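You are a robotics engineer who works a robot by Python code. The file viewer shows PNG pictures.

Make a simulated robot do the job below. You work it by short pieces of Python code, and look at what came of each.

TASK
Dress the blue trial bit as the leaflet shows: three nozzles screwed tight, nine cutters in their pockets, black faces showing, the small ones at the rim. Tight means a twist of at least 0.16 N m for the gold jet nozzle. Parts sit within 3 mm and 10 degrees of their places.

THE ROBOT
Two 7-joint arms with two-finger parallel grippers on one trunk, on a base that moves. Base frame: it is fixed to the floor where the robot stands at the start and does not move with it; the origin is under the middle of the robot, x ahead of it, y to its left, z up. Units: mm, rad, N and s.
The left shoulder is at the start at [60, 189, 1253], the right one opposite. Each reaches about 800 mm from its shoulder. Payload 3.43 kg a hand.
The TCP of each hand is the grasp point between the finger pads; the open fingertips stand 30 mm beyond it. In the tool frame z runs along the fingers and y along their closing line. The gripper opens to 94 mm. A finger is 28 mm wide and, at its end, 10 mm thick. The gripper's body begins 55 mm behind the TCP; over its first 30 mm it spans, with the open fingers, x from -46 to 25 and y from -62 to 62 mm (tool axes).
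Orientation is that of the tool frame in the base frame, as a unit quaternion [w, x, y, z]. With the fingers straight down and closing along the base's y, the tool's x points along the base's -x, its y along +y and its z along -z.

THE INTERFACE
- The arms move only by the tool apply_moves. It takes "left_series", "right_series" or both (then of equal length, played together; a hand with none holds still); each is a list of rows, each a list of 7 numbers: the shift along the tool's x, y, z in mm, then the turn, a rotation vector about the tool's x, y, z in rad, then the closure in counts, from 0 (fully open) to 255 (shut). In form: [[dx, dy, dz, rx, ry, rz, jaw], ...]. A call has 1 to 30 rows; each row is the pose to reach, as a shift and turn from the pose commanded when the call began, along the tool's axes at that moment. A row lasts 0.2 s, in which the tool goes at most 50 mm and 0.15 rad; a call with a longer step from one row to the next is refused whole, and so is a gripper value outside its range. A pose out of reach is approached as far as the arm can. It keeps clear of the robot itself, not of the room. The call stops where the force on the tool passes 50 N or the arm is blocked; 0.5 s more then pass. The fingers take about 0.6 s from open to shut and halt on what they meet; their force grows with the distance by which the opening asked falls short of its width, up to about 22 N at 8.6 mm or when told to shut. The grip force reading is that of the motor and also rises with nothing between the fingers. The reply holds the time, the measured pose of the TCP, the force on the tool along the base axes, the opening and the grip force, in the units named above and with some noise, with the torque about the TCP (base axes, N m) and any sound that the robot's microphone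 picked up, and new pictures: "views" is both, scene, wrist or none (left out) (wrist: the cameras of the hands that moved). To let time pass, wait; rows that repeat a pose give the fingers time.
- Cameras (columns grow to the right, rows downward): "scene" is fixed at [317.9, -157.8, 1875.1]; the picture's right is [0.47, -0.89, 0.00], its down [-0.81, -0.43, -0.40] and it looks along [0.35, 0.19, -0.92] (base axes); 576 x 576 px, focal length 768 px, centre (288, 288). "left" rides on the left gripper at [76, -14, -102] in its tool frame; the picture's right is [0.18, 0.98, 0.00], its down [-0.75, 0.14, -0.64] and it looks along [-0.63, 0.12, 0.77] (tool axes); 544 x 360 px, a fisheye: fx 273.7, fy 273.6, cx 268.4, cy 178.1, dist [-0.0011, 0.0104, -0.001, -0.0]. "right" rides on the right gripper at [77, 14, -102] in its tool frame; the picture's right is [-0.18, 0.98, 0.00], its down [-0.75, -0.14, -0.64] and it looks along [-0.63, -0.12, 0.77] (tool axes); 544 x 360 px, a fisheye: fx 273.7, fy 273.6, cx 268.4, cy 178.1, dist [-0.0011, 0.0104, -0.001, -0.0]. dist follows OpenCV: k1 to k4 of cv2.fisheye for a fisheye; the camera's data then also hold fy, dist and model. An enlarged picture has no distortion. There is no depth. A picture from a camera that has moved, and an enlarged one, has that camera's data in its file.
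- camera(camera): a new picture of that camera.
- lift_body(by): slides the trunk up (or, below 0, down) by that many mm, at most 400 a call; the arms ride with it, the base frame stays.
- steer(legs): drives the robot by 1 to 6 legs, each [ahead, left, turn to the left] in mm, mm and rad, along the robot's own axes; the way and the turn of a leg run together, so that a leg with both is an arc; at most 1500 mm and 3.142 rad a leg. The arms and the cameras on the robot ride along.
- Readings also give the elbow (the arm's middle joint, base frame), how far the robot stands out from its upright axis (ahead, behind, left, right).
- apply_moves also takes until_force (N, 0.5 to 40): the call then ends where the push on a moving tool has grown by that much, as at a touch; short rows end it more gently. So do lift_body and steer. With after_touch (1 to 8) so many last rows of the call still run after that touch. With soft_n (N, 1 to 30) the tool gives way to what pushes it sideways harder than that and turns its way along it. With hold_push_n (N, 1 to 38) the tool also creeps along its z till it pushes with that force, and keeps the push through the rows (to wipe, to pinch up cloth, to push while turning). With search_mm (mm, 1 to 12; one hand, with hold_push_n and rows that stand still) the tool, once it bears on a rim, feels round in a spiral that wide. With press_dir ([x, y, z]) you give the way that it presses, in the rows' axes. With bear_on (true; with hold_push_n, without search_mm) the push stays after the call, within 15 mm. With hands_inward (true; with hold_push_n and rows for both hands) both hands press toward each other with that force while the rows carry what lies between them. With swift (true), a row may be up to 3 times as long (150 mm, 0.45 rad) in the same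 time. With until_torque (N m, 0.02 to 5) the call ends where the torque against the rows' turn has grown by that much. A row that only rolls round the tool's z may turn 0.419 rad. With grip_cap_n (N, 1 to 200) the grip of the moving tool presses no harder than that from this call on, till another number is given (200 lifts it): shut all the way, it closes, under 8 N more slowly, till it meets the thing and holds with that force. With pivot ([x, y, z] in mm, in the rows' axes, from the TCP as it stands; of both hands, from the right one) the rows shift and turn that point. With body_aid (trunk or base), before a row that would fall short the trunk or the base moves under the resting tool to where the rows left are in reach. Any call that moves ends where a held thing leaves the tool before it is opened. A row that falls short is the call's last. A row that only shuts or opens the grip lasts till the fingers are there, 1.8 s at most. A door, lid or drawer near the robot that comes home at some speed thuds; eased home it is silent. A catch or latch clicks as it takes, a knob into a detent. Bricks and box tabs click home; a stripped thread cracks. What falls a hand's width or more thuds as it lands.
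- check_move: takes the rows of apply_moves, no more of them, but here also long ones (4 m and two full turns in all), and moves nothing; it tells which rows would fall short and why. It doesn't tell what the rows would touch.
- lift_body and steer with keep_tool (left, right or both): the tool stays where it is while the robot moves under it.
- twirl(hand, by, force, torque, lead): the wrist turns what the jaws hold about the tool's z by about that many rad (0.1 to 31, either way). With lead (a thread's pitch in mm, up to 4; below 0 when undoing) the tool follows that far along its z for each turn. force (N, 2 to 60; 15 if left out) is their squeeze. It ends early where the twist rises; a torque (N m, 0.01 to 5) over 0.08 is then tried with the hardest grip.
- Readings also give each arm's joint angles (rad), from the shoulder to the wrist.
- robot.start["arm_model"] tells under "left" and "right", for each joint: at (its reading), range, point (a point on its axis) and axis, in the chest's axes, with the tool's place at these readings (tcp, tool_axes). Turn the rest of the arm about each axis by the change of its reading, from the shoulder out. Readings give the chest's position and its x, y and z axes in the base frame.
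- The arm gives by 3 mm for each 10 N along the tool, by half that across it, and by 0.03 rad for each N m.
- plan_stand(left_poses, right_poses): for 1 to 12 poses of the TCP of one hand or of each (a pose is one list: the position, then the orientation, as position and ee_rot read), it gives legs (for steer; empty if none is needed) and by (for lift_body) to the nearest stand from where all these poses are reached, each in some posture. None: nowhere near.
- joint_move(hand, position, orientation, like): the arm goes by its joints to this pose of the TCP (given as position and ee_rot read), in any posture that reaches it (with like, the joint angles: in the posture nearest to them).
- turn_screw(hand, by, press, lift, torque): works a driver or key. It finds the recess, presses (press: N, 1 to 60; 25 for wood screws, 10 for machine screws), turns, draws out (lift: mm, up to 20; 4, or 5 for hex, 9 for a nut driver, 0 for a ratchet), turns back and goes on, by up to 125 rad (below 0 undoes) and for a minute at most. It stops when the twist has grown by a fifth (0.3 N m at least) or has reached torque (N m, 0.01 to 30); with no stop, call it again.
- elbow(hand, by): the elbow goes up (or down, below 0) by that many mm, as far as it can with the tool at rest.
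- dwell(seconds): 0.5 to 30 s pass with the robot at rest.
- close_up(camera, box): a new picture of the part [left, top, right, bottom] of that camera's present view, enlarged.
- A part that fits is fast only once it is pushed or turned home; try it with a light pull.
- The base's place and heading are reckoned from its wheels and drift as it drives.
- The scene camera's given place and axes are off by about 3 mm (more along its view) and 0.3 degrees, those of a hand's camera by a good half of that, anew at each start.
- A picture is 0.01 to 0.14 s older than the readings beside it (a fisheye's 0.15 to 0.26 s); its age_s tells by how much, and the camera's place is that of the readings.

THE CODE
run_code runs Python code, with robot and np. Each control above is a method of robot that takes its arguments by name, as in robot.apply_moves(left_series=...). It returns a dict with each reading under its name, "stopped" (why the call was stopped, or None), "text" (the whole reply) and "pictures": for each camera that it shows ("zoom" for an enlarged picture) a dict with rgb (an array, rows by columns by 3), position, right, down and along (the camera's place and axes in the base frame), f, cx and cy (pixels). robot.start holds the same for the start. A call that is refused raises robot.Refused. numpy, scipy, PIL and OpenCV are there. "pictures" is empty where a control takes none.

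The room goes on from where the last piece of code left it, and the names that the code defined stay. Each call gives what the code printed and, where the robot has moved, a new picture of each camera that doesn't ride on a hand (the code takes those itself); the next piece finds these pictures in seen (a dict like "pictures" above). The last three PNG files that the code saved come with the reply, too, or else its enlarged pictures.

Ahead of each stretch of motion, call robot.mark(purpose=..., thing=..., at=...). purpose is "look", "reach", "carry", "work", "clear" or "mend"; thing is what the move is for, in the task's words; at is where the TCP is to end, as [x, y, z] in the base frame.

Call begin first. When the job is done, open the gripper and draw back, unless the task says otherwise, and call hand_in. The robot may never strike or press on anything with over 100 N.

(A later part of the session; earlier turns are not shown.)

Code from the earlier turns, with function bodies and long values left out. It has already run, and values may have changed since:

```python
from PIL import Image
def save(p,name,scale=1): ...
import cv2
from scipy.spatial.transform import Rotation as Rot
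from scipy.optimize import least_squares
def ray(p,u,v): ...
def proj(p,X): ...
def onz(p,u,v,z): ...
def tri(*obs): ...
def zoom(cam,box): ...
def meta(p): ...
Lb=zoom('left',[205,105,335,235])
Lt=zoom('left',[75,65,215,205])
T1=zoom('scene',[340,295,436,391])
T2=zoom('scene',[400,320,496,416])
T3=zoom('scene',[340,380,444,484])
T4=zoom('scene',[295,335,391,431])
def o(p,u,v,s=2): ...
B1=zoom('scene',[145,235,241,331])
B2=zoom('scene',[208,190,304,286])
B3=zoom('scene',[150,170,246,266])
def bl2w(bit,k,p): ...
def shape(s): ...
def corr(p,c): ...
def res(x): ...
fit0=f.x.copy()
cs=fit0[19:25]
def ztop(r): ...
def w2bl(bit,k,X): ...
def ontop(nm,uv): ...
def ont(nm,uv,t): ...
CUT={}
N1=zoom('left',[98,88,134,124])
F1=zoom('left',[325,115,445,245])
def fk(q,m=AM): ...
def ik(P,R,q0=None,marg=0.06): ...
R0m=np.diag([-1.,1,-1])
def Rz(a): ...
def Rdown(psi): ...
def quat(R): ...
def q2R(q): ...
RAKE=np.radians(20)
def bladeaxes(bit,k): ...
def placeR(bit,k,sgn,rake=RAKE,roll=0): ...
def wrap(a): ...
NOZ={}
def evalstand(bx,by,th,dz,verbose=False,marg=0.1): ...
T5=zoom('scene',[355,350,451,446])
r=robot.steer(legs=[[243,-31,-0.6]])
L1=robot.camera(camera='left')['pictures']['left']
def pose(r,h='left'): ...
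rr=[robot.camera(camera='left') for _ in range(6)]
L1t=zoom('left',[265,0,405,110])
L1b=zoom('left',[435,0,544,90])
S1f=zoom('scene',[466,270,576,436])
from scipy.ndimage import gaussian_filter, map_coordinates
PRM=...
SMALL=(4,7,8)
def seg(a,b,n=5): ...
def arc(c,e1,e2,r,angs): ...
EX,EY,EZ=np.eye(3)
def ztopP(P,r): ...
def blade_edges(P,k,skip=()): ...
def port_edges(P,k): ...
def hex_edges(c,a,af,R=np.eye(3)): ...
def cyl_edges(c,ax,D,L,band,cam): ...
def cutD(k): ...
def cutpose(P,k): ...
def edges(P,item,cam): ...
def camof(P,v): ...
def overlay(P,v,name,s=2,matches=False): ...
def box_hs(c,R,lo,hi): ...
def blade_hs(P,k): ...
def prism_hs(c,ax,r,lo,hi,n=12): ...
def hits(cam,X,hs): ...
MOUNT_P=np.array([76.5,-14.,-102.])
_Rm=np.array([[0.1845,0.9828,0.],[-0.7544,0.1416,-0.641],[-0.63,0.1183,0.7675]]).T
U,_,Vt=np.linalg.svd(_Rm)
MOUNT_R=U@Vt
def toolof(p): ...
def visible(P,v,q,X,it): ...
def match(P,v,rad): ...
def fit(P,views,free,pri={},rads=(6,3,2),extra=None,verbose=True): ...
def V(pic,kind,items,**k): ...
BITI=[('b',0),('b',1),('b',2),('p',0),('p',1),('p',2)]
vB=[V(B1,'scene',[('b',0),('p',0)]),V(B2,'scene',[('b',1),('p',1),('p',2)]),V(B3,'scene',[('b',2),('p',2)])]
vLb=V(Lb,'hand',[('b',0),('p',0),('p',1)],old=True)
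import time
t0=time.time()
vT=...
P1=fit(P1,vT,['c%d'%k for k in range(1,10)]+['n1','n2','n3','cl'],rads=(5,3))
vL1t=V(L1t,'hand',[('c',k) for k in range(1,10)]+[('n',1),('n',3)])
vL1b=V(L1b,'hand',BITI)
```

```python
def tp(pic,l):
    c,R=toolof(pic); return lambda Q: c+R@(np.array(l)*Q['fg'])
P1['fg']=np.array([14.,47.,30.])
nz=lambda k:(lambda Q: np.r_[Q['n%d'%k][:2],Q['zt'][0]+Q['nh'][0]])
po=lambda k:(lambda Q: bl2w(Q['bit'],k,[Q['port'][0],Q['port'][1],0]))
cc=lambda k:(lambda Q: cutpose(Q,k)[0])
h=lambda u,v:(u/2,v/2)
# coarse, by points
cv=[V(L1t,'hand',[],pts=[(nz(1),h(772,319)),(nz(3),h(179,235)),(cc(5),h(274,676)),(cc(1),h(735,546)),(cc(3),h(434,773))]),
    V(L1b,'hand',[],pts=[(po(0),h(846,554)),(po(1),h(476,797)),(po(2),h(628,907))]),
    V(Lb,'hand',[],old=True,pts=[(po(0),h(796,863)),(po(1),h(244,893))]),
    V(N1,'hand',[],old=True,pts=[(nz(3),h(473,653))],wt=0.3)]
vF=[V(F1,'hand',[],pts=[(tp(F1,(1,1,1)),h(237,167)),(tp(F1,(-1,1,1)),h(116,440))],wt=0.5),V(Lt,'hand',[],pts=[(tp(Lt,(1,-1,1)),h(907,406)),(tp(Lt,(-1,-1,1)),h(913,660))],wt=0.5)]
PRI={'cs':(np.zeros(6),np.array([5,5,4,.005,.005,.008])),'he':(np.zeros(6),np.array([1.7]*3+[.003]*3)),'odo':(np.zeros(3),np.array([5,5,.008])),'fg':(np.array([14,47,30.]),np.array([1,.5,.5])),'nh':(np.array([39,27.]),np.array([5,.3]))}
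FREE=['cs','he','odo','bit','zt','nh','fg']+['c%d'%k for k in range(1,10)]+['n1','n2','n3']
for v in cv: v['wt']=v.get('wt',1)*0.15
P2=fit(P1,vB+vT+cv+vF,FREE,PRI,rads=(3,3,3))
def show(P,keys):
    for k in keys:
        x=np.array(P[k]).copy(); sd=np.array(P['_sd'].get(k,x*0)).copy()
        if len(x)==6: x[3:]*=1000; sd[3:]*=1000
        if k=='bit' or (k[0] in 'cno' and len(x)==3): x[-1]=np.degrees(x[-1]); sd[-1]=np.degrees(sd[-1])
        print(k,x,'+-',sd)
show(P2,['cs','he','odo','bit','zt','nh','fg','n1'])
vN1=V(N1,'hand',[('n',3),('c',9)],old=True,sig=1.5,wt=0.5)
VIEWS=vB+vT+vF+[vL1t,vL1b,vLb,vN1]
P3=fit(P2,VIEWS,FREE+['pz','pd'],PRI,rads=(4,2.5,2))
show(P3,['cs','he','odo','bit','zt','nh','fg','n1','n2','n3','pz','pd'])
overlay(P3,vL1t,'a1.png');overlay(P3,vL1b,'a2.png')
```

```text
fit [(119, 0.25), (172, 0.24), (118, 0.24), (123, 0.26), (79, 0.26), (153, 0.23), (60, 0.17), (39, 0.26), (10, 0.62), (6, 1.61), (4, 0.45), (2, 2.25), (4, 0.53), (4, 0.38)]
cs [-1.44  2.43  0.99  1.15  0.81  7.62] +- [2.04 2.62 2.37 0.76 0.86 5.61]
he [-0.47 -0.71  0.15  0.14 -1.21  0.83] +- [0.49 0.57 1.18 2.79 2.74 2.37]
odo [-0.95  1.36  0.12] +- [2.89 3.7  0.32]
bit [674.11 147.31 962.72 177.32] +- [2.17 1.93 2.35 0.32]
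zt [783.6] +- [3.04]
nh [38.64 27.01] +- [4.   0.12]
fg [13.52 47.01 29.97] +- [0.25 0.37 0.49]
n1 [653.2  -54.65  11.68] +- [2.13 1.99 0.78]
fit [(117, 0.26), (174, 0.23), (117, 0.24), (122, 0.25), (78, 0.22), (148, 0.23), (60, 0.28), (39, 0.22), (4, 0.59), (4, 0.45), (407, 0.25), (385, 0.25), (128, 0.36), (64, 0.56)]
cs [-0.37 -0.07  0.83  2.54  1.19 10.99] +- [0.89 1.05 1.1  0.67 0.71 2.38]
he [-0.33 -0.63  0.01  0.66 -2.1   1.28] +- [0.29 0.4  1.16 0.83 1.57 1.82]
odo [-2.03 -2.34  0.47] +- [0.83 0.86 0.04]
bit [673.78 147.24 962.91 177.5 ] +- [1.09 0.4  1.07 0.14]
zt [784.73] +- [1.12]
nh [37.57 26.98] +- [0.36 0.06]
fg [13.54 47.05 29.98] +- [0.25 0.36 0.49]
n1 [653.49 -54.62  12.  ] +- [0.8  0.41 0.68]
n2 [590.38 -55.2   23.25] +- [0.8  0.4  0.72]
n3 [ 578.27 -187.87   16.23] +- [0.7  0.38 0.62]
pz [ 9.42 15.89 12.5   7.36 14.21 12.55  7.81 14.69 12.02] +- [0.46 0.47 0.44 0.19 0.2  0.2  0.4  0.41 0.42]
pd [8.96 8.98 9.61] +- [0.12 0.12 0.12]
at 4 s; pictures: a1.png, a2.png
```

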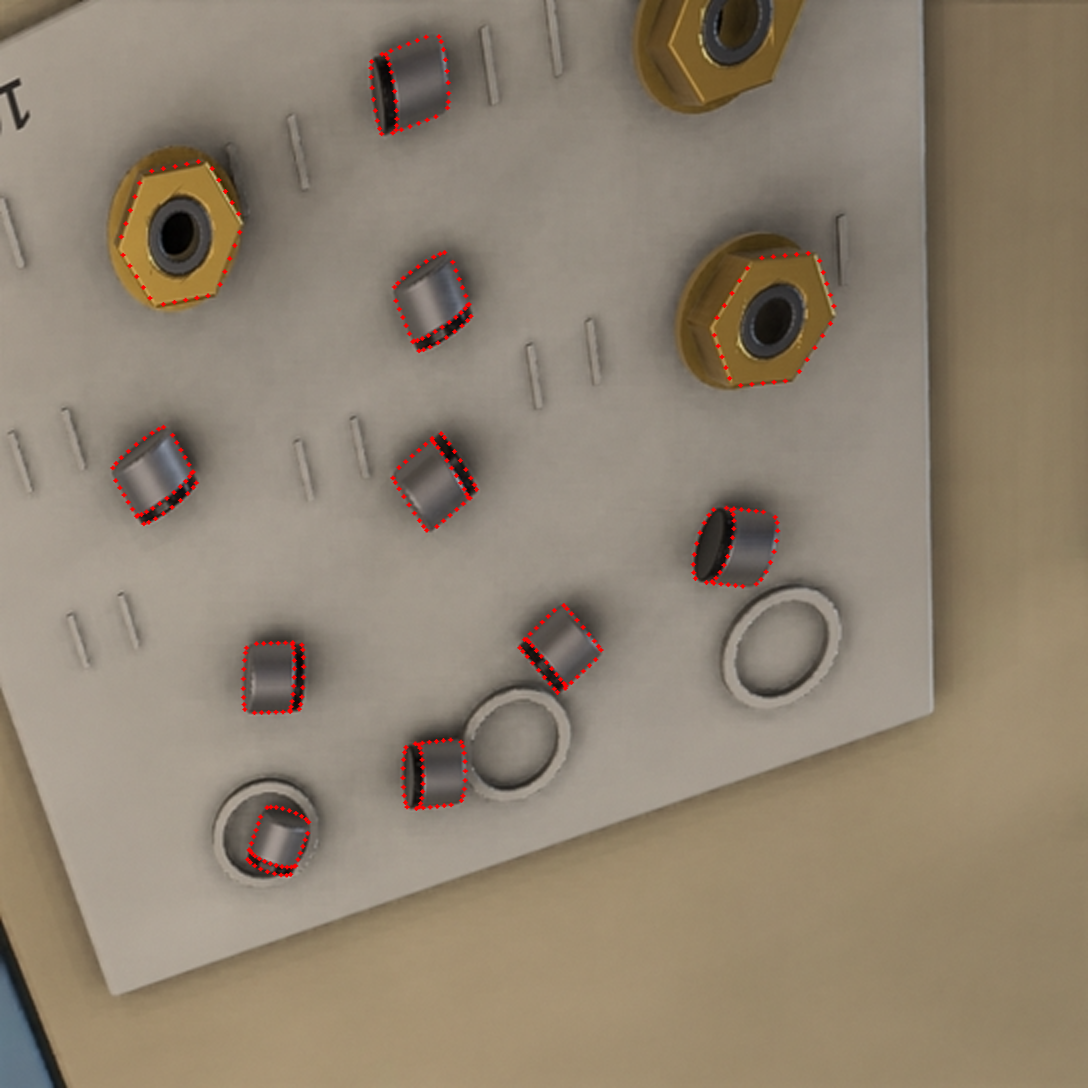

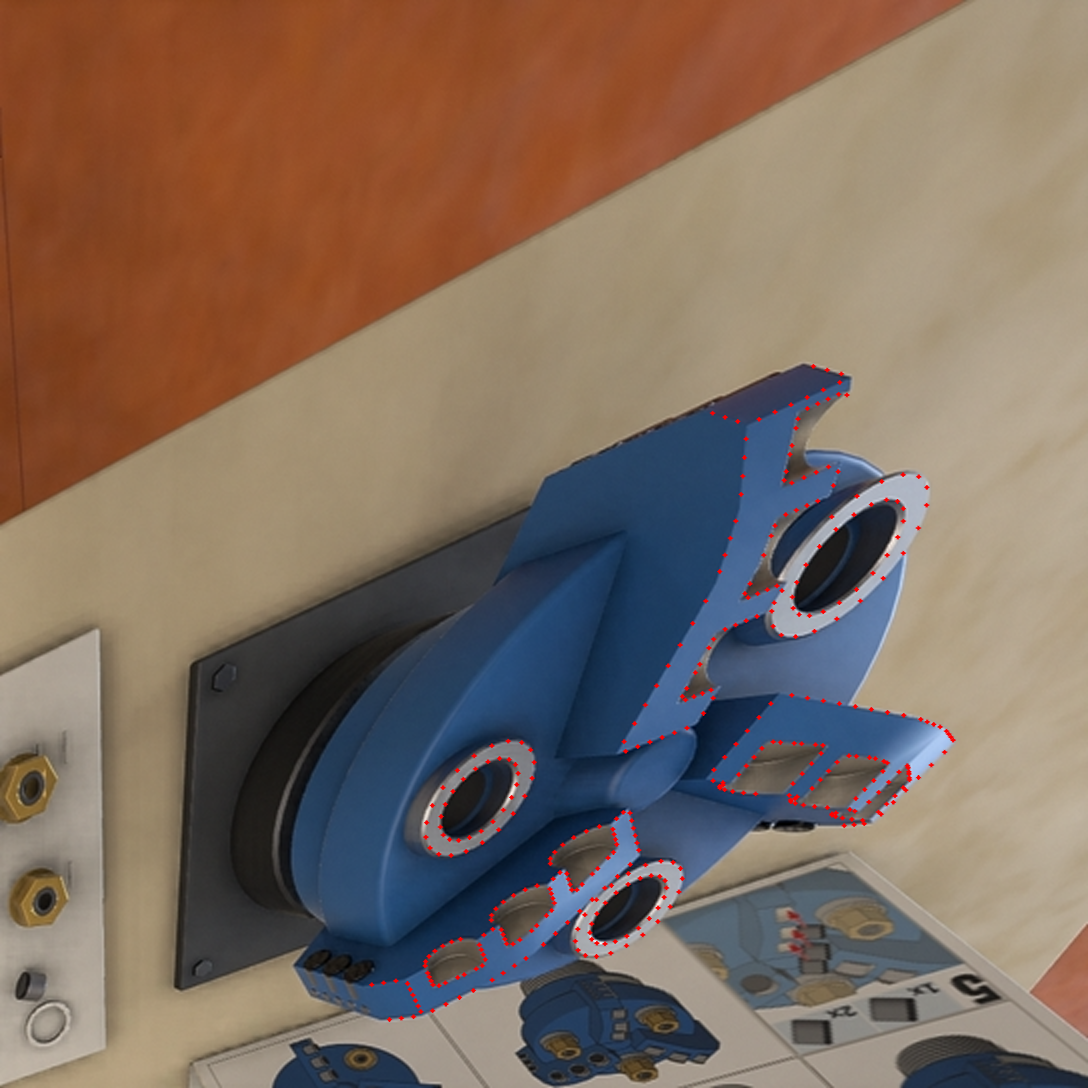

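```python
P=P3
LOG=[]
def jawof(w): return float(np.clip(255*(1-w/94.),0,255))
ST={'jaw':0.,'r':r}
def cur():
    p=robot.camera(camera='left')['pictures']['left']; return toolof(p)
def split(R,psi_ref):
    z=R[:,2]; ax=np.cross(-EZ,z); s=np.linalg.norm(ax); tv=ax/s*np.arcsin(min(s,1)) if s>1e-9 else np.zeros(3)
    Q=Rot.from_rotvec(-tv).as_matrix()@R@R0m; psi=np.arctan2(Q[1,0],Q[0,0])
    return tv,psi_ref+wrap(psi-psi_ref)
def psinow():
    q=ST['r']['left_joint angles']; return ST['r']['robot x, y, heading'][2]+q[0]+q[6]+0.7*q[4]
def bez(C,s):
    C=np.array(C,float); n=len(C)-1
    from math import comb
    return sum(comb(n,i)*(1-s[:,None])**(n-i)*s[:,None]**i*C[i] for i in range(n+1))
def sm(s): s=np.clip(s,0,1); return s*s*(3-2*s)
def plan(p1,R1=None,via=(),jaw=None,psi_ref=None,vmax=42,wmax=0.135,rot=(0,1),jw=(0.1,0.8),nmin=2,start=None):
    p0,Q0=start if start else cur(); R1=Q0 if R1 is None else R1
    t0,a0=split(Q0,psinow()); t1,a1=split(R1,a0 if psi_ref is None else psi_ref)
    s=np.linspace(0,1,601); X=bez([p0]+list(via)+[p1],s)
    al=np.r_[0,np.cumsum(np.linalg.norm(np.diff(X,axis=0),axis=1))]; f=al/al[-1] if al[-1]>1e-6 else s
    g=sm((f-rot[0])/(rot[1]-rot[0])) if rot!=(0,1) else f
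    ang=np.hypot(a1-a0,np.linalg.norm(t1-t0))
    c=np.r_[0,np.cumsum(((np.diff(al)/vmax)**4+(np.diff(g)*ang/wmax)**4)**.25)]; tot=c[-1]
    ramp=min(2.5,max(1.,tot/2)); n=int(max(nmin,np.ceil(tot+ramp)))
    if n>30: n=30; ramp=max(30-tot*0.93,0.5)
    tt=np.linspace(0,n,2001); vv=np.minimum(1,np.minimum(tt,n-tt)/min(ramp,n/2)); u=np.cumsum(vv); u=np.interp(np.arange(1,n+1),tt,u/u[-1])*tot
    si=np.interp(u,c,s) if tot>1e-9 else np.ones(n); rows=[]; path=[]
    j0=ST['jaw']; j1=j0 if jaw is None else jaw
    for i,x in enumerate(si):
        pp=np.array([np.interp(x,s,X[:,k]) for k in range(3)]); gg=np.interp(x,s,g)
        R=Rot.from_rotvec(t0+(t1-t0)*gg).as_matrix()@Rdown(a0+(a1-a0)*gg)
        jj=j0+(j1-j0)*float(np.clip(((i+1)/n-jw[0])/(jw[1]-jw[0]),0,1))
        rows.append([float(v) for v in np.r_[Q0.T@(pp-p0),Rot.from_matrix(Q0.T@R).as_rotvec(),jj]]); path.append((pp,R))
    return rows,path
def brief(r):
    print('t',r['time_s'],'stop',r['stopped'],'pos',r['left_position'],'F',r['left_wrist_force'],'T',r['left_wrist_torque'],'w',r['left_width'],'gf',r['left_gripper_force'],'q',r['left_joint angles'],'chest',r['chest position'])
    known=set(robot.start.keys())
    ex={k:v for k,v in r.items() if k not in known}
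    if ex: print('   ',ex)
def run(rows,target=None,**kw):
    r=robot.apply_moves(left_series=rows,**kw); ST['r']=r; ST['jaw']=rows[-1][6]; brief(r); c=cur(); LOG.append((r,c,target))
    if target is not None: print('    err',c[0]-target[0],'rot mrad',1000*Rot.from_matrix(c[1]@target[1].T).as_rotvec(),'read-cam',np.array(r['left_position'])-c[0])
    return r
def go(p1,R1=None,kw={},check=True,**k):
    rows,path=plan(np.array(p1,float),R1,**k)
    if check and len(rows)>4:
        t=robot.check_move(left_series=rows)['text']
        if 'short' in t and 'no row' not in t.lower() and 'none' not in t.lower(): print(t); raise RuntimeError('check')
    return run(rows,path[-1],**kw)
ZN=P['zt'][0]+P['nh'][0]
n=P['n1']; psi=n[2]
rows,path=plan(np.array([n[0],n[1],ZN+30+35]),Rdown(psi),via=[np.array([n[0]-8,n[1]-30,1060.]),np.array([n[0],n[1],960.])],jaw=jawof(48),rot=(0,0.9))
print(len(rows)); print(robot.check_move(left_series=rows))
print(np.array([p for p,_ in path]).round(0))
```

```text
13
{'stopped': None, 'text': 'every row is in reach', 'every row is in reach': '', 'pictures': {}}
[[ 610. -237. 1218.]
 [ 614. -220. 1201.]
 [ 620. -195. 1173.]
 [ 625. -171. 1144.]
 [ 631. -149. 1116.]
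 [ 635. -130. 1089.]
 [ 640. -111. 1060.]
 [ 644.  -94. 1030.]
 [ 648.  -78.  996.]
 [ 651.  -64.  958.]
 [ 653.  -57.  920.]
 [ 653.  -55.  895.]
 [ 653.  -55.  887.]]
at 4 s; pictures: scene
```

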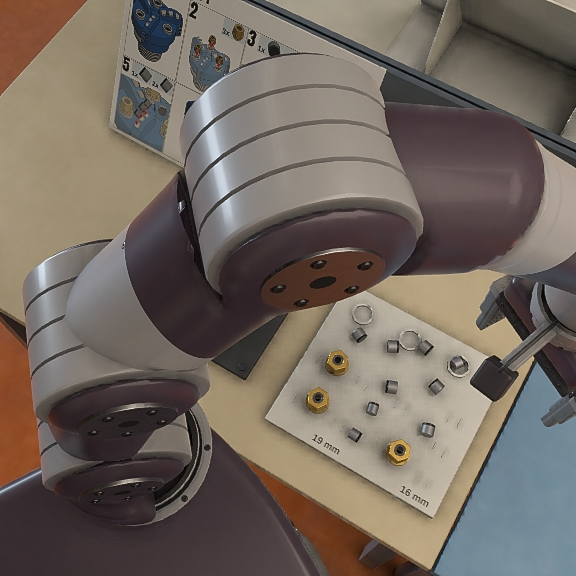

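```python
def go(p1,R1=None,kw={},check=True,**k):
    rows,path=plan(np.array(p1,float),R1,**k)
    if check and len(rows)>4:
        t=robot.check_move(left_series=rows)['text']
        if t.strip()!='every row is in reach': print(t); raise RuntimeError('check')
    return run(rows,path[-1],**kw)
def look(X,half=60):
    p=robot.camera(camera='left')['pictures']['left']; u=proj(p,X)
    x0=int(np.clip(u[0]-half,0,544-2*half)); y0=int(np.clip(u[1]-half,0,360-2*half))
    return zoom('left',[x0,y0,x0+2*half,y0+2*half])
robot.mark(purpose='reach',thing='gold jet nozzle',at=[round(n[0]),round(n[1]),round(ZN+13)])
r=run(rows,path[-1])
print(r['text'])
H1=robot.camera(camera='left')['pictures']['left']; save(H1,'a1.png',2)
Z1=look(np.r_[n[:2],ZN],70); v1=V(Z1,'hand',[('n',1),('c',1),('c',2),('c',6)],w=48); overlay(P,v1,'a2.png')
```

```text
t 7.6 stop None pos [654.1, -55.0, 888.0] F [-0.4, -0.2, -0.1] T [-0.03, 0.02, -0.02] w 48.4 gf 0.0 q [0.295, 0.981, 0.59, 1.703, -0.007, -0.138, 0.504] chest [221.7, -98.6, 1313.9]
    {"left joints allow a turn about the tool's z of": [3.491, -2.443]}
    err [-0.87 -0.1   1.91] rot mrad [-0.88 -4.68  2.49] read-cam [ 1.48 -0.29 -1.21]
time_s: 7.6
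left_position: [654.1, -55.0, 888.0]
left_ee_rot: [0.001, -0.106, 0.994, 0.0]
left_wrist_force: [-0.4, -0.2, -0.1]
left_wrist_torque: [-0.03, 0.02, -0.02]
left_width: 48.4
left_gripper_force: 0.0
left_joint angles: [0.295, 0.981, 0.59, 1.703, -0.007, -0.138, 0.504]
left_elbow: [654.0, -55.2, 1366.6]
right_position: [391.1, -404.0, 1247.0]
right_ee_rot: [0.0, 0.286, 0.958, 0.001]
right_wrist_force: [0.7, 0.4, 0.5]
right_wrist_torque: [0.0, 0.01, 0.03]
right_width: 94.1
right_gripper_force: 0.1
right_joint angles: [-0.105, -0.094, 0.215, 2.26, 0.0, 0.761, 0.105]
right_elbow: [201.0, -308.1, 1623.6]
left joints allow a turn about the tool's z of: [3.491, -2.443]
trunk travel left (down, up): [-885.0, 105.0]
robot x, y, heading: [218.5, -100.3, -0.578]
stands out: [417.0, 258.0, 331.0, 267.0]
chest position: [221.7, -98.6, 1313.9]
chest axes: [[0.8366, -0.5478, -0.0012], [0.5478, 0.8366, -0.0004], [0.0012, -0.0003, 1.0]]
at 8 s; pictures: scene, a1.png, a2.png
```

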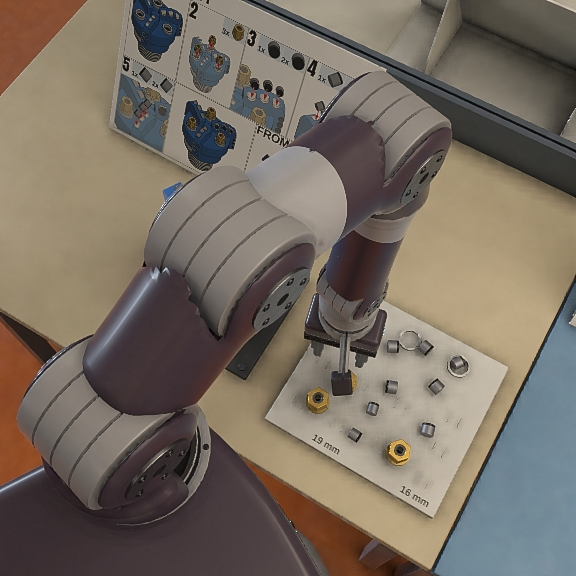

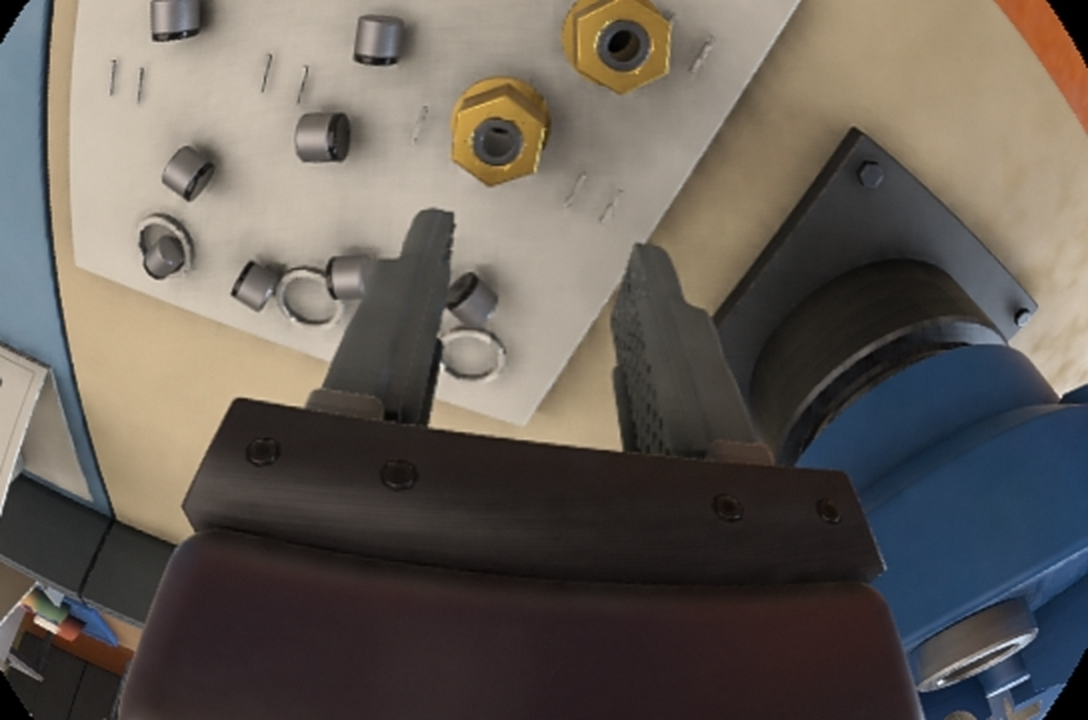

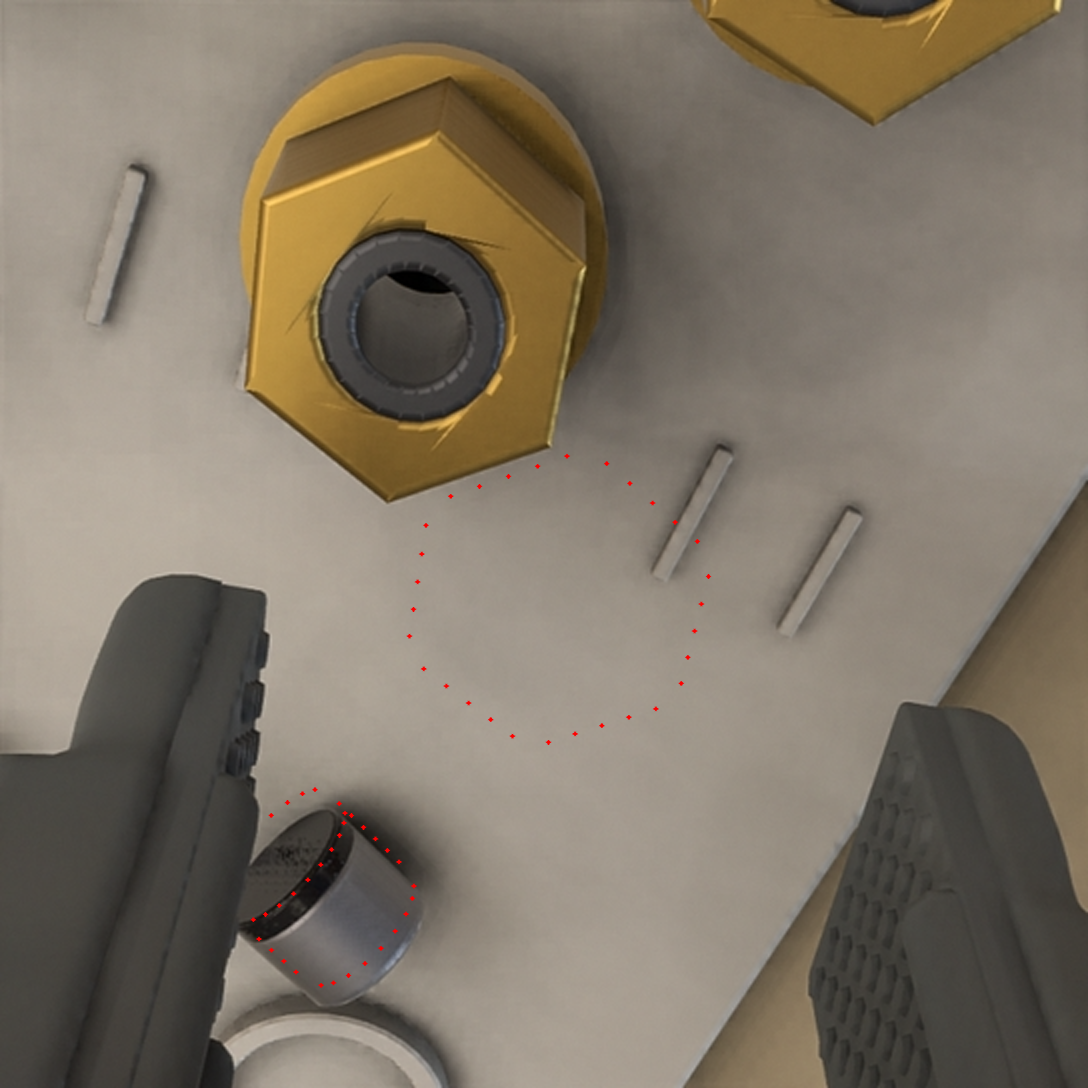

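```python
Sa=zoom('scene',[295,290,485,480]); 
va=V(Sa,'scene',[('c',k) for k in range(1,10)]+[('n',k) for k in (1,2,3)]); overlay(P,va,'a1.png')
Z2=zoom('left',[60,0,360,200]); v2=V(Z2,'hand',[('c',k) for k in range(1,10)]+[('n',k) for k in (1,2,3)],w=48); overlay(P,v2,'a2.png')
q=camof(P,v1); print(onz(q,411/2,325/2,ZN))
```

```text
[634.28 -76.41 822.3 ]
at 8 s; pictures: a1.png, a2.png
```

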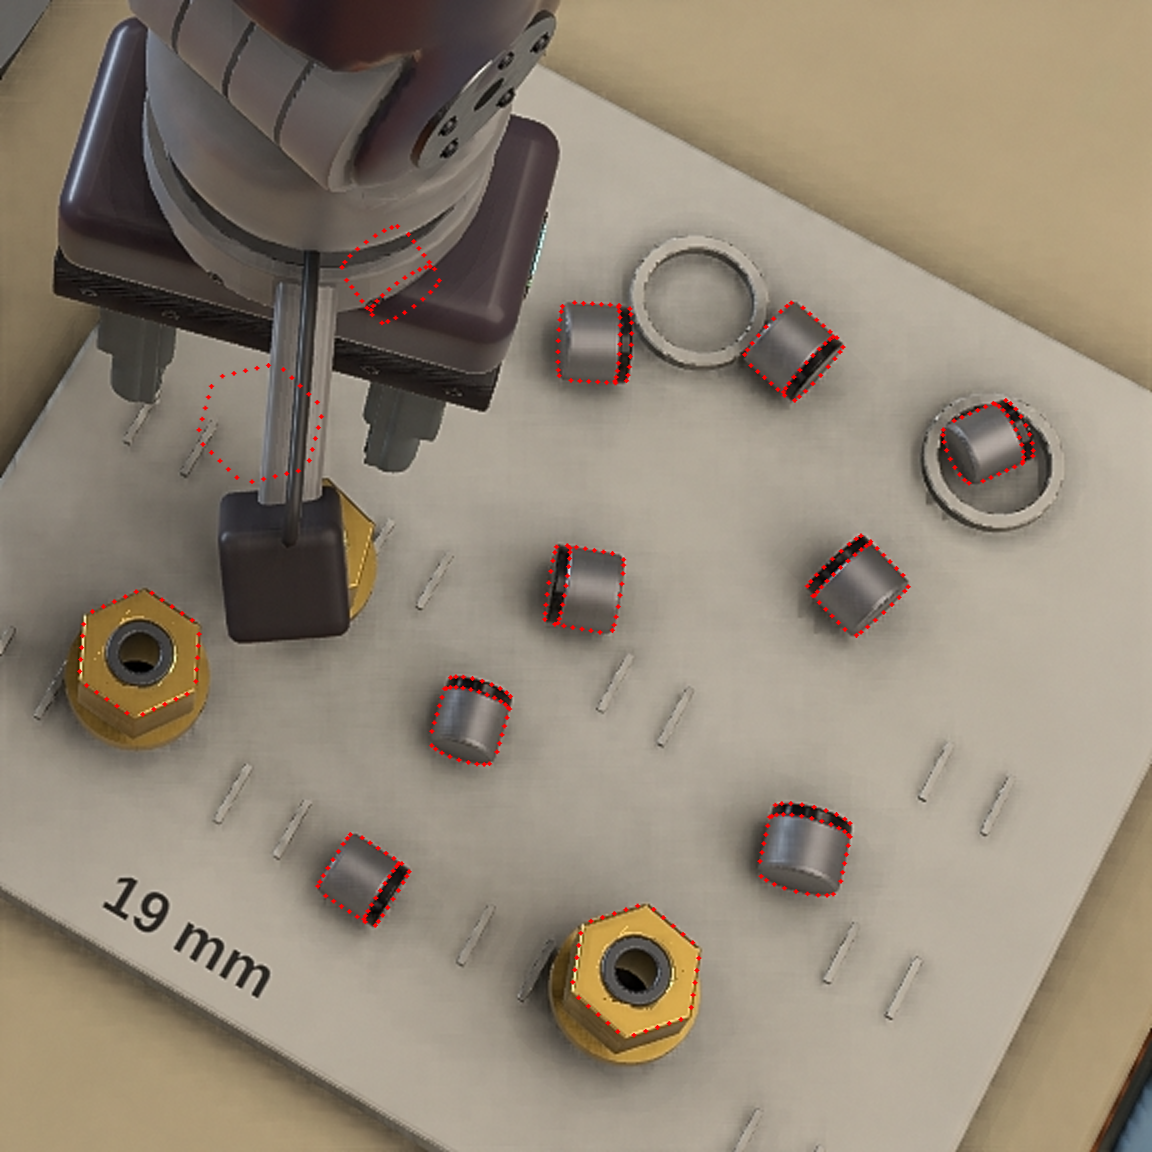

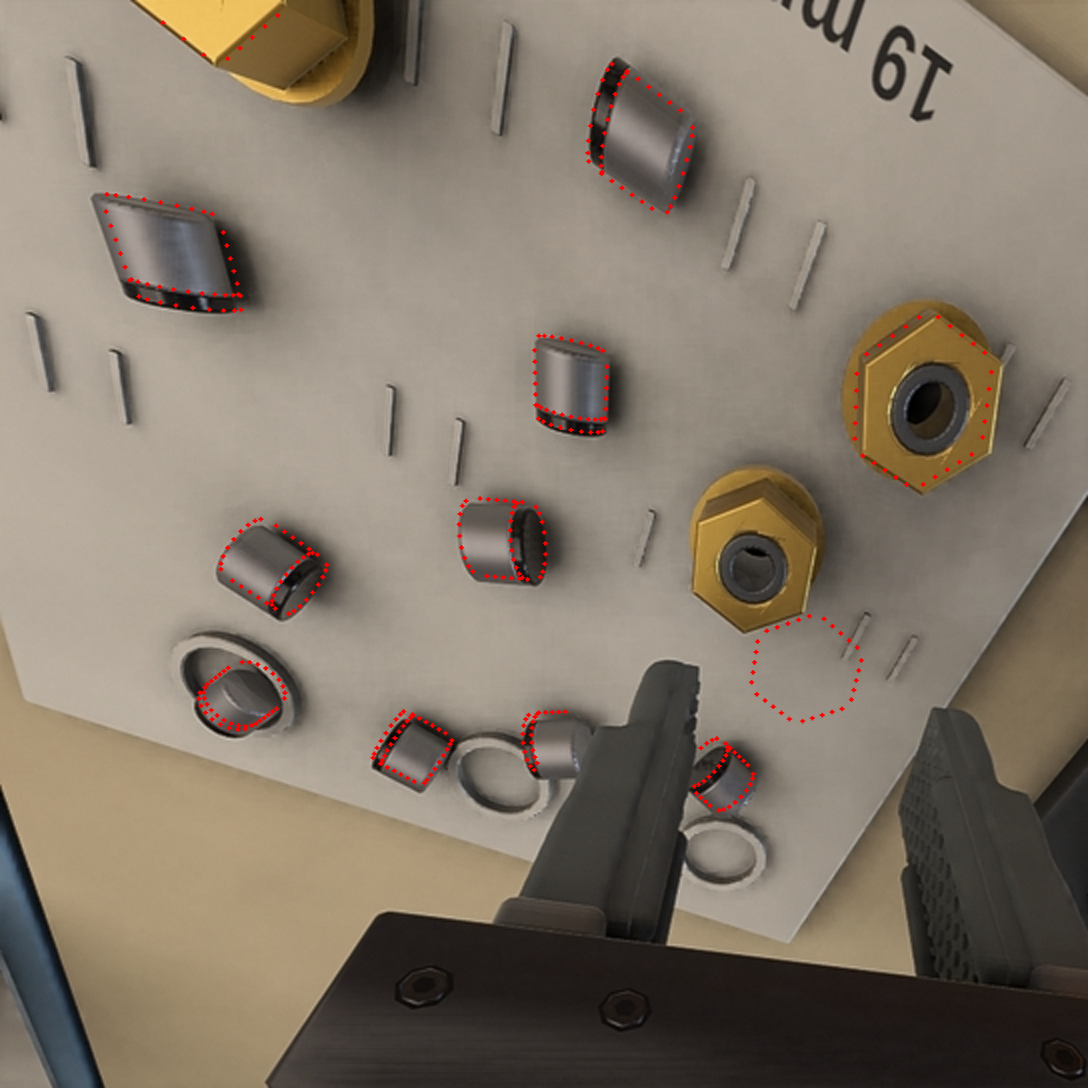

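```python
P['n1o']=P['n1'].copy()
for v in VIEWS: v['items']=[it for it in v['items'] if it!=('n',1)]
P['n1']=np.array([634.3,-76.4,P['n1'][2]])
ADJ=(np.zeros(6),np.array([1,1,1,.003,.003,.003]))
def newadj(P,name): P[name]=np.zeros(6); PRI[name]=ADJ; return name
for nm,vs in (('a0',[vLb,vN1]),('a1',[vL1t,vL1b]),('a2',[v1,v2])):
    newadj(P,nm)
    for v in vs: v['adj']=nm
v2['items']=[('c',k) for k in (1,2,3,5,6,7,8,9,4)]+[('n',2),('n',3)]; v1['items']=[('c',1)]
Z3=zoom('left',[404,240,544,360]); v3=V(Z3,'hand',[('p',1),('b',0),('b',1)],w=48,adj='a2')
P=fit(P,[v2],['a2'],{'a2':(np.zeros(6),ADJ[1]*3)},rads=(6,4,2)); show(P,['a2'])
v1['items']=[('c',1),('n',1)];v2['items']+=[('n',1)]
P=fit(P,[v1,v2],['n1'],rads=(10,6,3)); show(P,['n1'])
VIEWS+=[v1,v2]
FREE=['cs','he','odo','bit','zt','nh','fg']+['c%d'%k for k in range(1,10)]+['n1','n2','n3','a0','a1','a2']
t0=time.time();P=fit(P,VIEWS,FREE,PRI,rads=(2.5,2));print(time.time()-t0)
show(P,['cs','he','odo','bit','zt','nh','fg','n1','n2','n3','a0','a1','a2'])
overlay(P,v1,'a1.png');overlay(P,v3,'a2.png')
```

```text
fit [(367, 0.27)]
a2 [ 0.59 -1.62 -4.4   1.58  0.24 -1.75] +- [0.31 0.37 0.25 1.91 1.56 0.51]
fit [(60, 0.28), (404, 0.25)]
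n1 [633.76 -77.71  11.41] +- [0.05 0.07 0.58]
fit [(117, 0.25), (173, 0.23), (118, 0.23), (122, 0.26), (78, 0.23), (149, 0.21), (30, 0.35), (39, 0.22), (4, 0.67), (4, 0.5), (384, 0.25), (391, 0.24), (131, 0.22), (60, 0.52), (63, 0.34), (397, 0.26)]
95.39461278915405
cs [-1.05  0.82  2.47  1.74  0.46 12.57] +- [1.11 1.25 1.21 0.66 0.7  2.79]
he [-0.43 -0.76 -0.29 -0.21 -1.48  0.34] +- [0.35 0.46 1.11 1.61 1.92 1.97]
odo [-1.71  0.71  0.3 ] +- [1.45 1.92 0.19]
bit [673.27 147.97 964.6  177.6 ] +- [1.21 0.81 1.17 0.16]
zt [787.29] +- [1.22]
nh [36.81 26.87] +- [0.22 0.05]
fg [13.58 47.13 30.02] +- [0.25 0.35 0.49]
n1 [633.74 -77.23  11.54] +- [0.95 0.79 0.55]
n2 [590.33 -54.69  23.25] +- [0.96 0.78 0.67]
n3 [ 578.34 -187.36   16.43] +- [0.96 0.78 0.58]
a0 [-0.07  0.03  0.47 -2.78  0.21  0.61] +- [0.98 0.98 0.66 1.69 1.88 2.79]
a1 [-0.51  0.82  1.58 -0.2  -0.93 -0.26] +- [0.78 0.76 0.64 1.63 1.68 1.97]
a2 [ 0.62 -0.88 -2.21  0.65  0.84 -1.13] +- [0.77 0.77 0.65 1.76 1.85 1.98]
at 8 s; pictures: a1.png, a2.png
```

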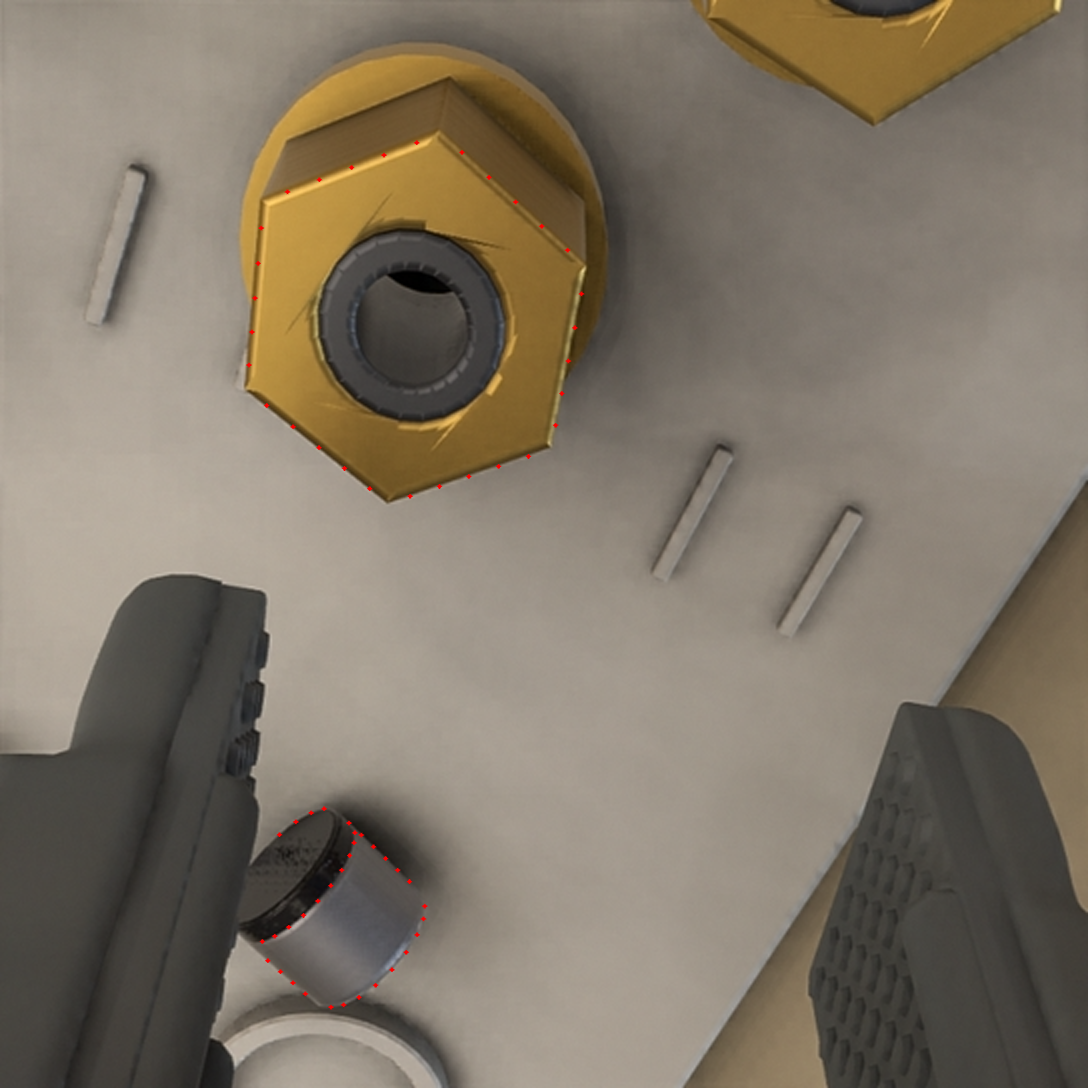

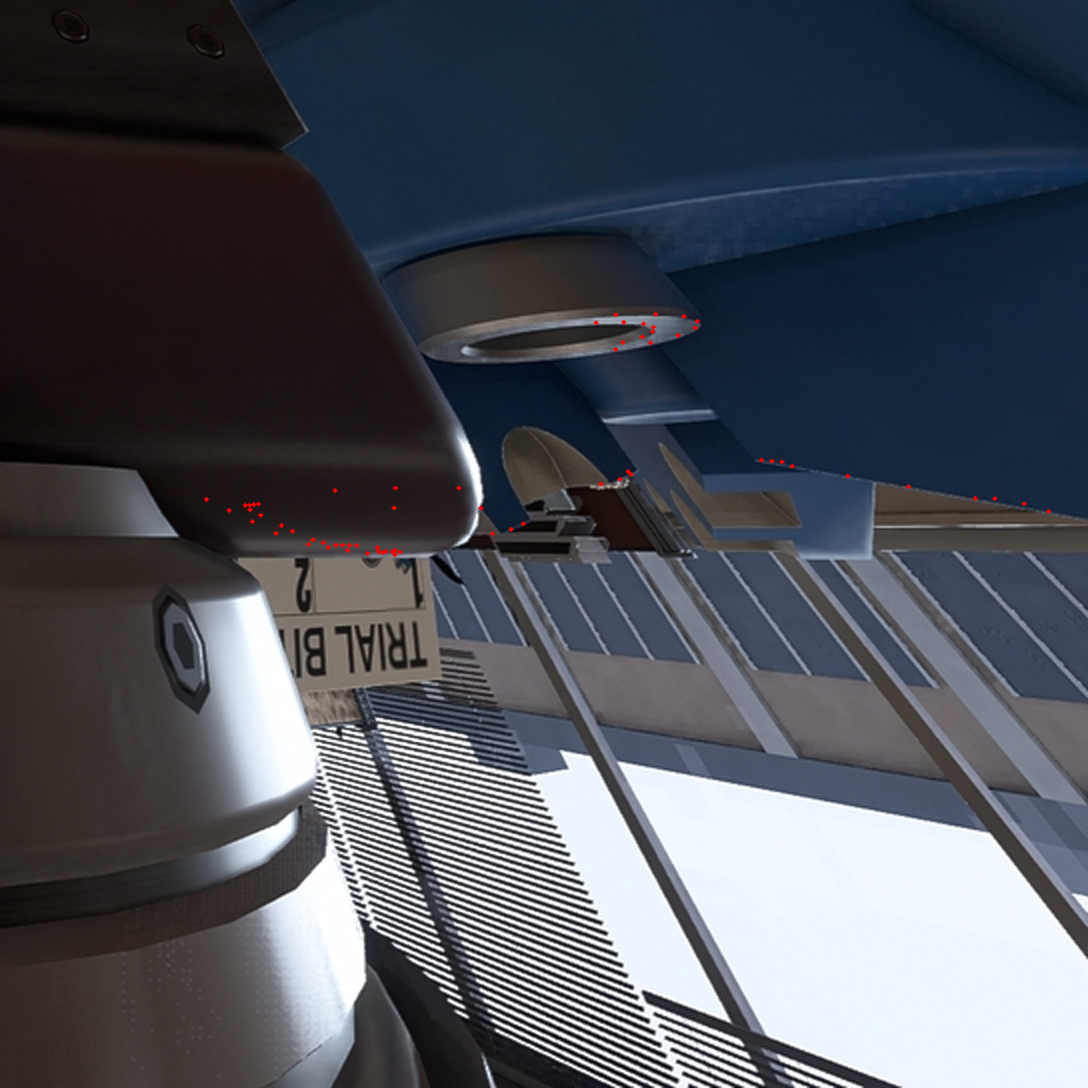

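```python
def truetool(P,v):
    c,R=toolof(v['pic']); a=P[v['adj']]; dR=Rot.from_rotvec(a[3:]).as_matrix(); cp=np.array(v['pic']['position'])
    return cp+a[:3]+dR@(c-cp), dR@R
ZN=P['zt'][0]+P['nh'][0]; n=P['n1']
st=truetool(P,v1); print(st[0])
tgt=np.array([n[0],n[1],ZN+13])
robot.mark(purpose='reach',thing='gold jet nozzle',at=tgt.round().tolist())
r=go(tgt,Rdown(n[2]),via=[tgt+[0,0,50],tgt+[0,0,40]],start=st,vmax=18)
NA=[2]
def locate(items,zs,w,pts=None,rads=(8,4,2),free=(),occ=(),guess=None):
    global P
    NA[0]+=1; a=newadj(P,'a%d'%NA[0])
    vs=[V(z,'hand',list(items),w=w,adj=a,occ=list(occ)) for z in zs]
    if guess is not None:
        c,R=toolof(zs[0]); P[a][:3]=0.6*(guess-c)
    P=fit(P,vs,[a]+list(free),{a:(P[a].copy(),ADJ[1]*1.5)},rads=rads); show(P,[a]+list(free)); return vs
Za=look(tgt+[0,0,-20],60); Zb=zoom('left',[60,0,420,260])
vs=locate([('c',k) for k in (2,3,5,6,7,9,4)]+[('n',2),('n',1)],[Za,Zb],48,guess=tgt)
tt=truetool(P,vs[0]); print(tt[0]-tgt, Rot.from_matrix(tt[1]@Rdown(n[2]).T).as_rotvec()*1000)
overlay(P,vs[0],'a1.png');overlay(P,vs[1],'a2.png')
```

```text
[653.19 -55.61 886.96]
t 9.1 stop None pos [633.7, -74.5, 839.1] F [0.2, -0.4, 0.3] T [0.0, 0.02, 0.0] w 48.4 gf 0.0 q [0.209, 1.143, 0.609, 1.576, -0.033, -0.185, 0.607] chest [221.7, -98.8, 1313.9]
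    {"left joints allow a turn about the tool's z of": [3.491, -2.443]}
    err [-0.27  2.83  2.93] rot mrad [-4.3   4.86  2.99] read-cam [ 0.23 -0.1  -0.93]
fit [(36, 0.34), (265, 0.29)]
a3 [-0.36 -0.94  1.55  1.39  2.98 -3.45] +- [0.23 0.24 0.18 1.41 1.64 0.75]
[-0.83  1.79  4.31] [-2.89  7.85 -0.45]
at 9 s; pictures: scene, a1.png, a2.png
```

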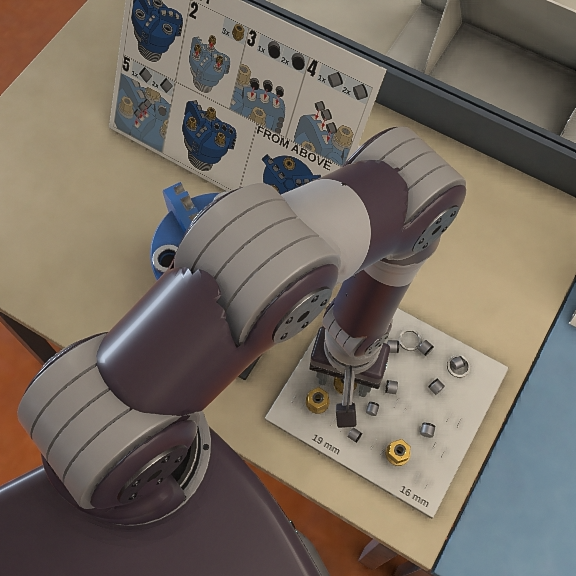

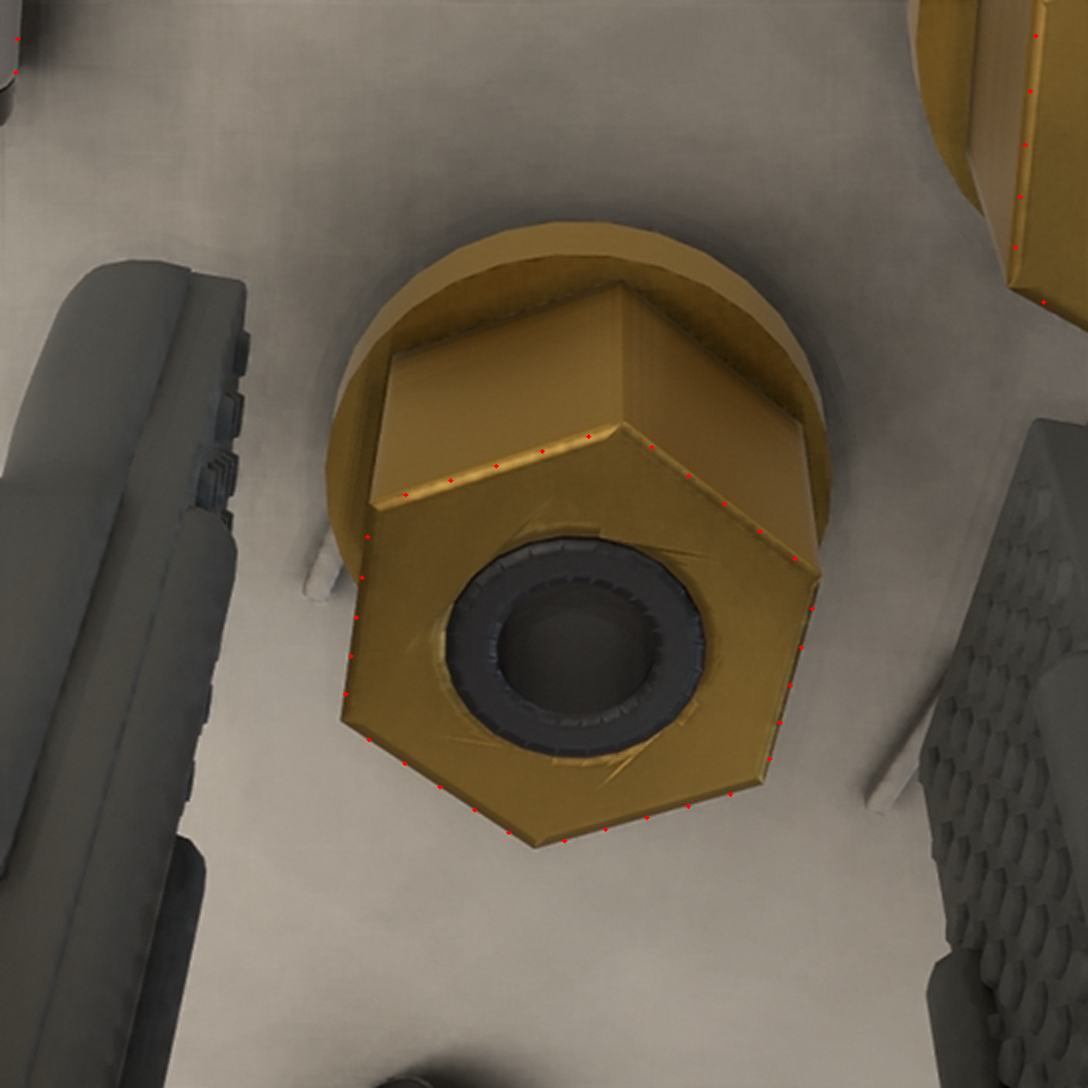

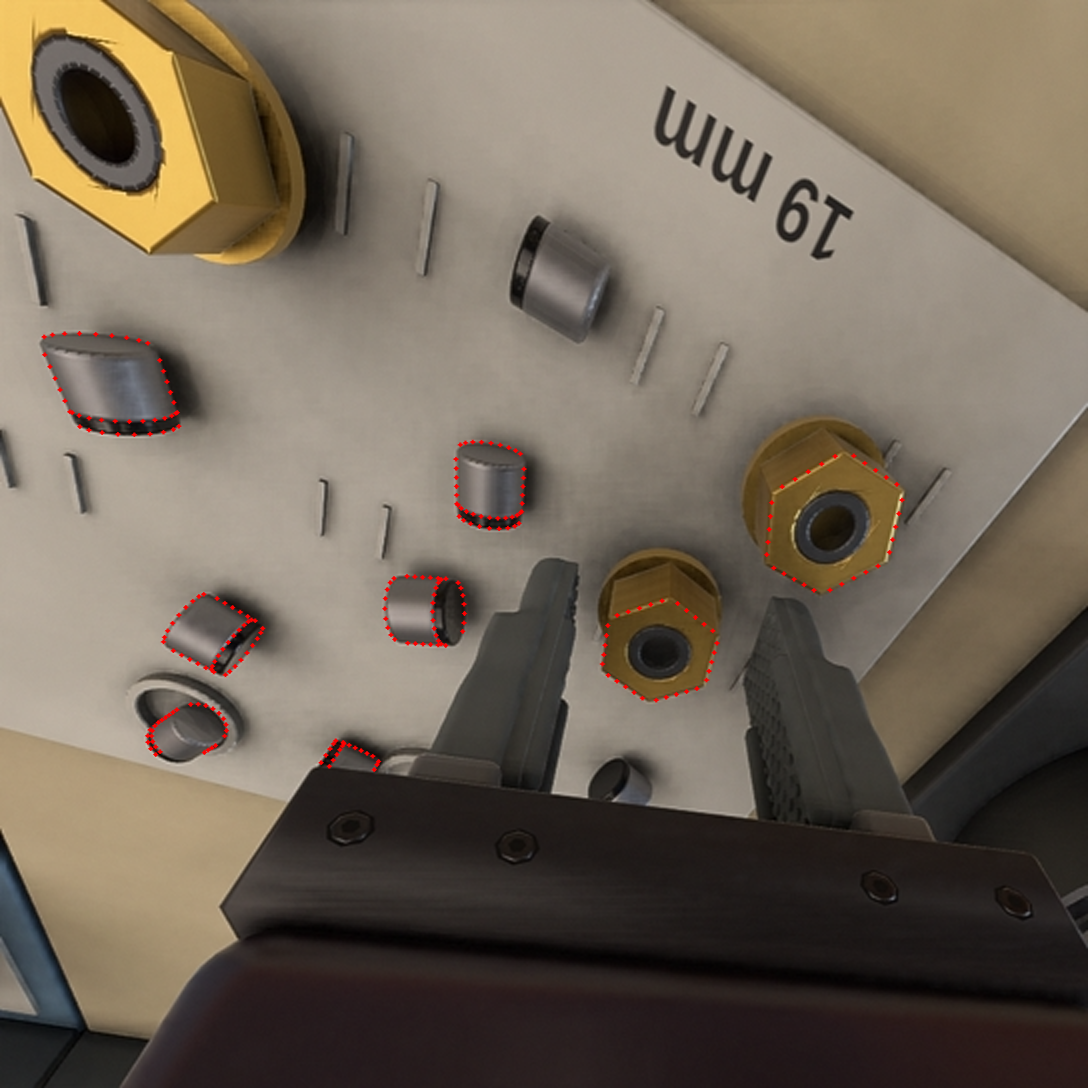

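```python
it=[('c',k) for k in (2,3,5,6,7,9,4)]+[('n',2),('n',1)]
def chk():
    Za=look(tgt+[0,0,-20],60); Zb=zoom('left',[60,0,420,260]); print(Za['age_s'],toolof(Za)[0]-tgt)
    vs=locate(it,[Za,Zb],48,rads=(8,4,2)); tt=truetool(P,vs[0]); print('   true',tt[0]-tgt, Rot.from_matrix(tt[1]@Rdown(n[2]).T).as_rotvec()*1000); return vs
vs=chk()
r=robot.dwell(seconds=0.5); brief(r); ST['r']=r
vs=chk()
```

```text
0.219 [-0.27  2.83  2.93]
fit [(36, 0.34), (267, 0.29)]
a4 [-0.27 -0.83  1.55  0.81  3.44 -3.64] +- [0.22 0.24 0.18 1.39 1.64 0.75]
   true [-0.78  1.82  4.25] [-3.48  8.3  -0.64]
t 9.6 stop None pos [633.5, -74.4, 839.4] F [0.1, -0.2, 0.4] T [0.02, 0.01, 0.01] w 48.4 gf 0.0 q [0.209, 1.141, 0.609, 1.578, -0.033, -0.187, 0.607] chest [221.7, -98.7, 1313.9]
    {'left_mean force': [-0.33, 0.29, -0.11], 'right_mean force': [-0.27, -0.05, -0.34]}
0.198 [-0.54  3.    3.24]
fit [(34, 0.26), (273, 0.29)]
a5 [-0.11 -0.86 -1.9  -0.1   3.57 -3.49] +- [0.22 0.22 0.18 1.33 1.7  0.77]
   true [-0.92  1.89  1.08] [-4.62  8.2  -0.6 ]
at 10 s; pictures: scene, 064_zoom.png, 067_zoom.png, 068_zoom.png
```

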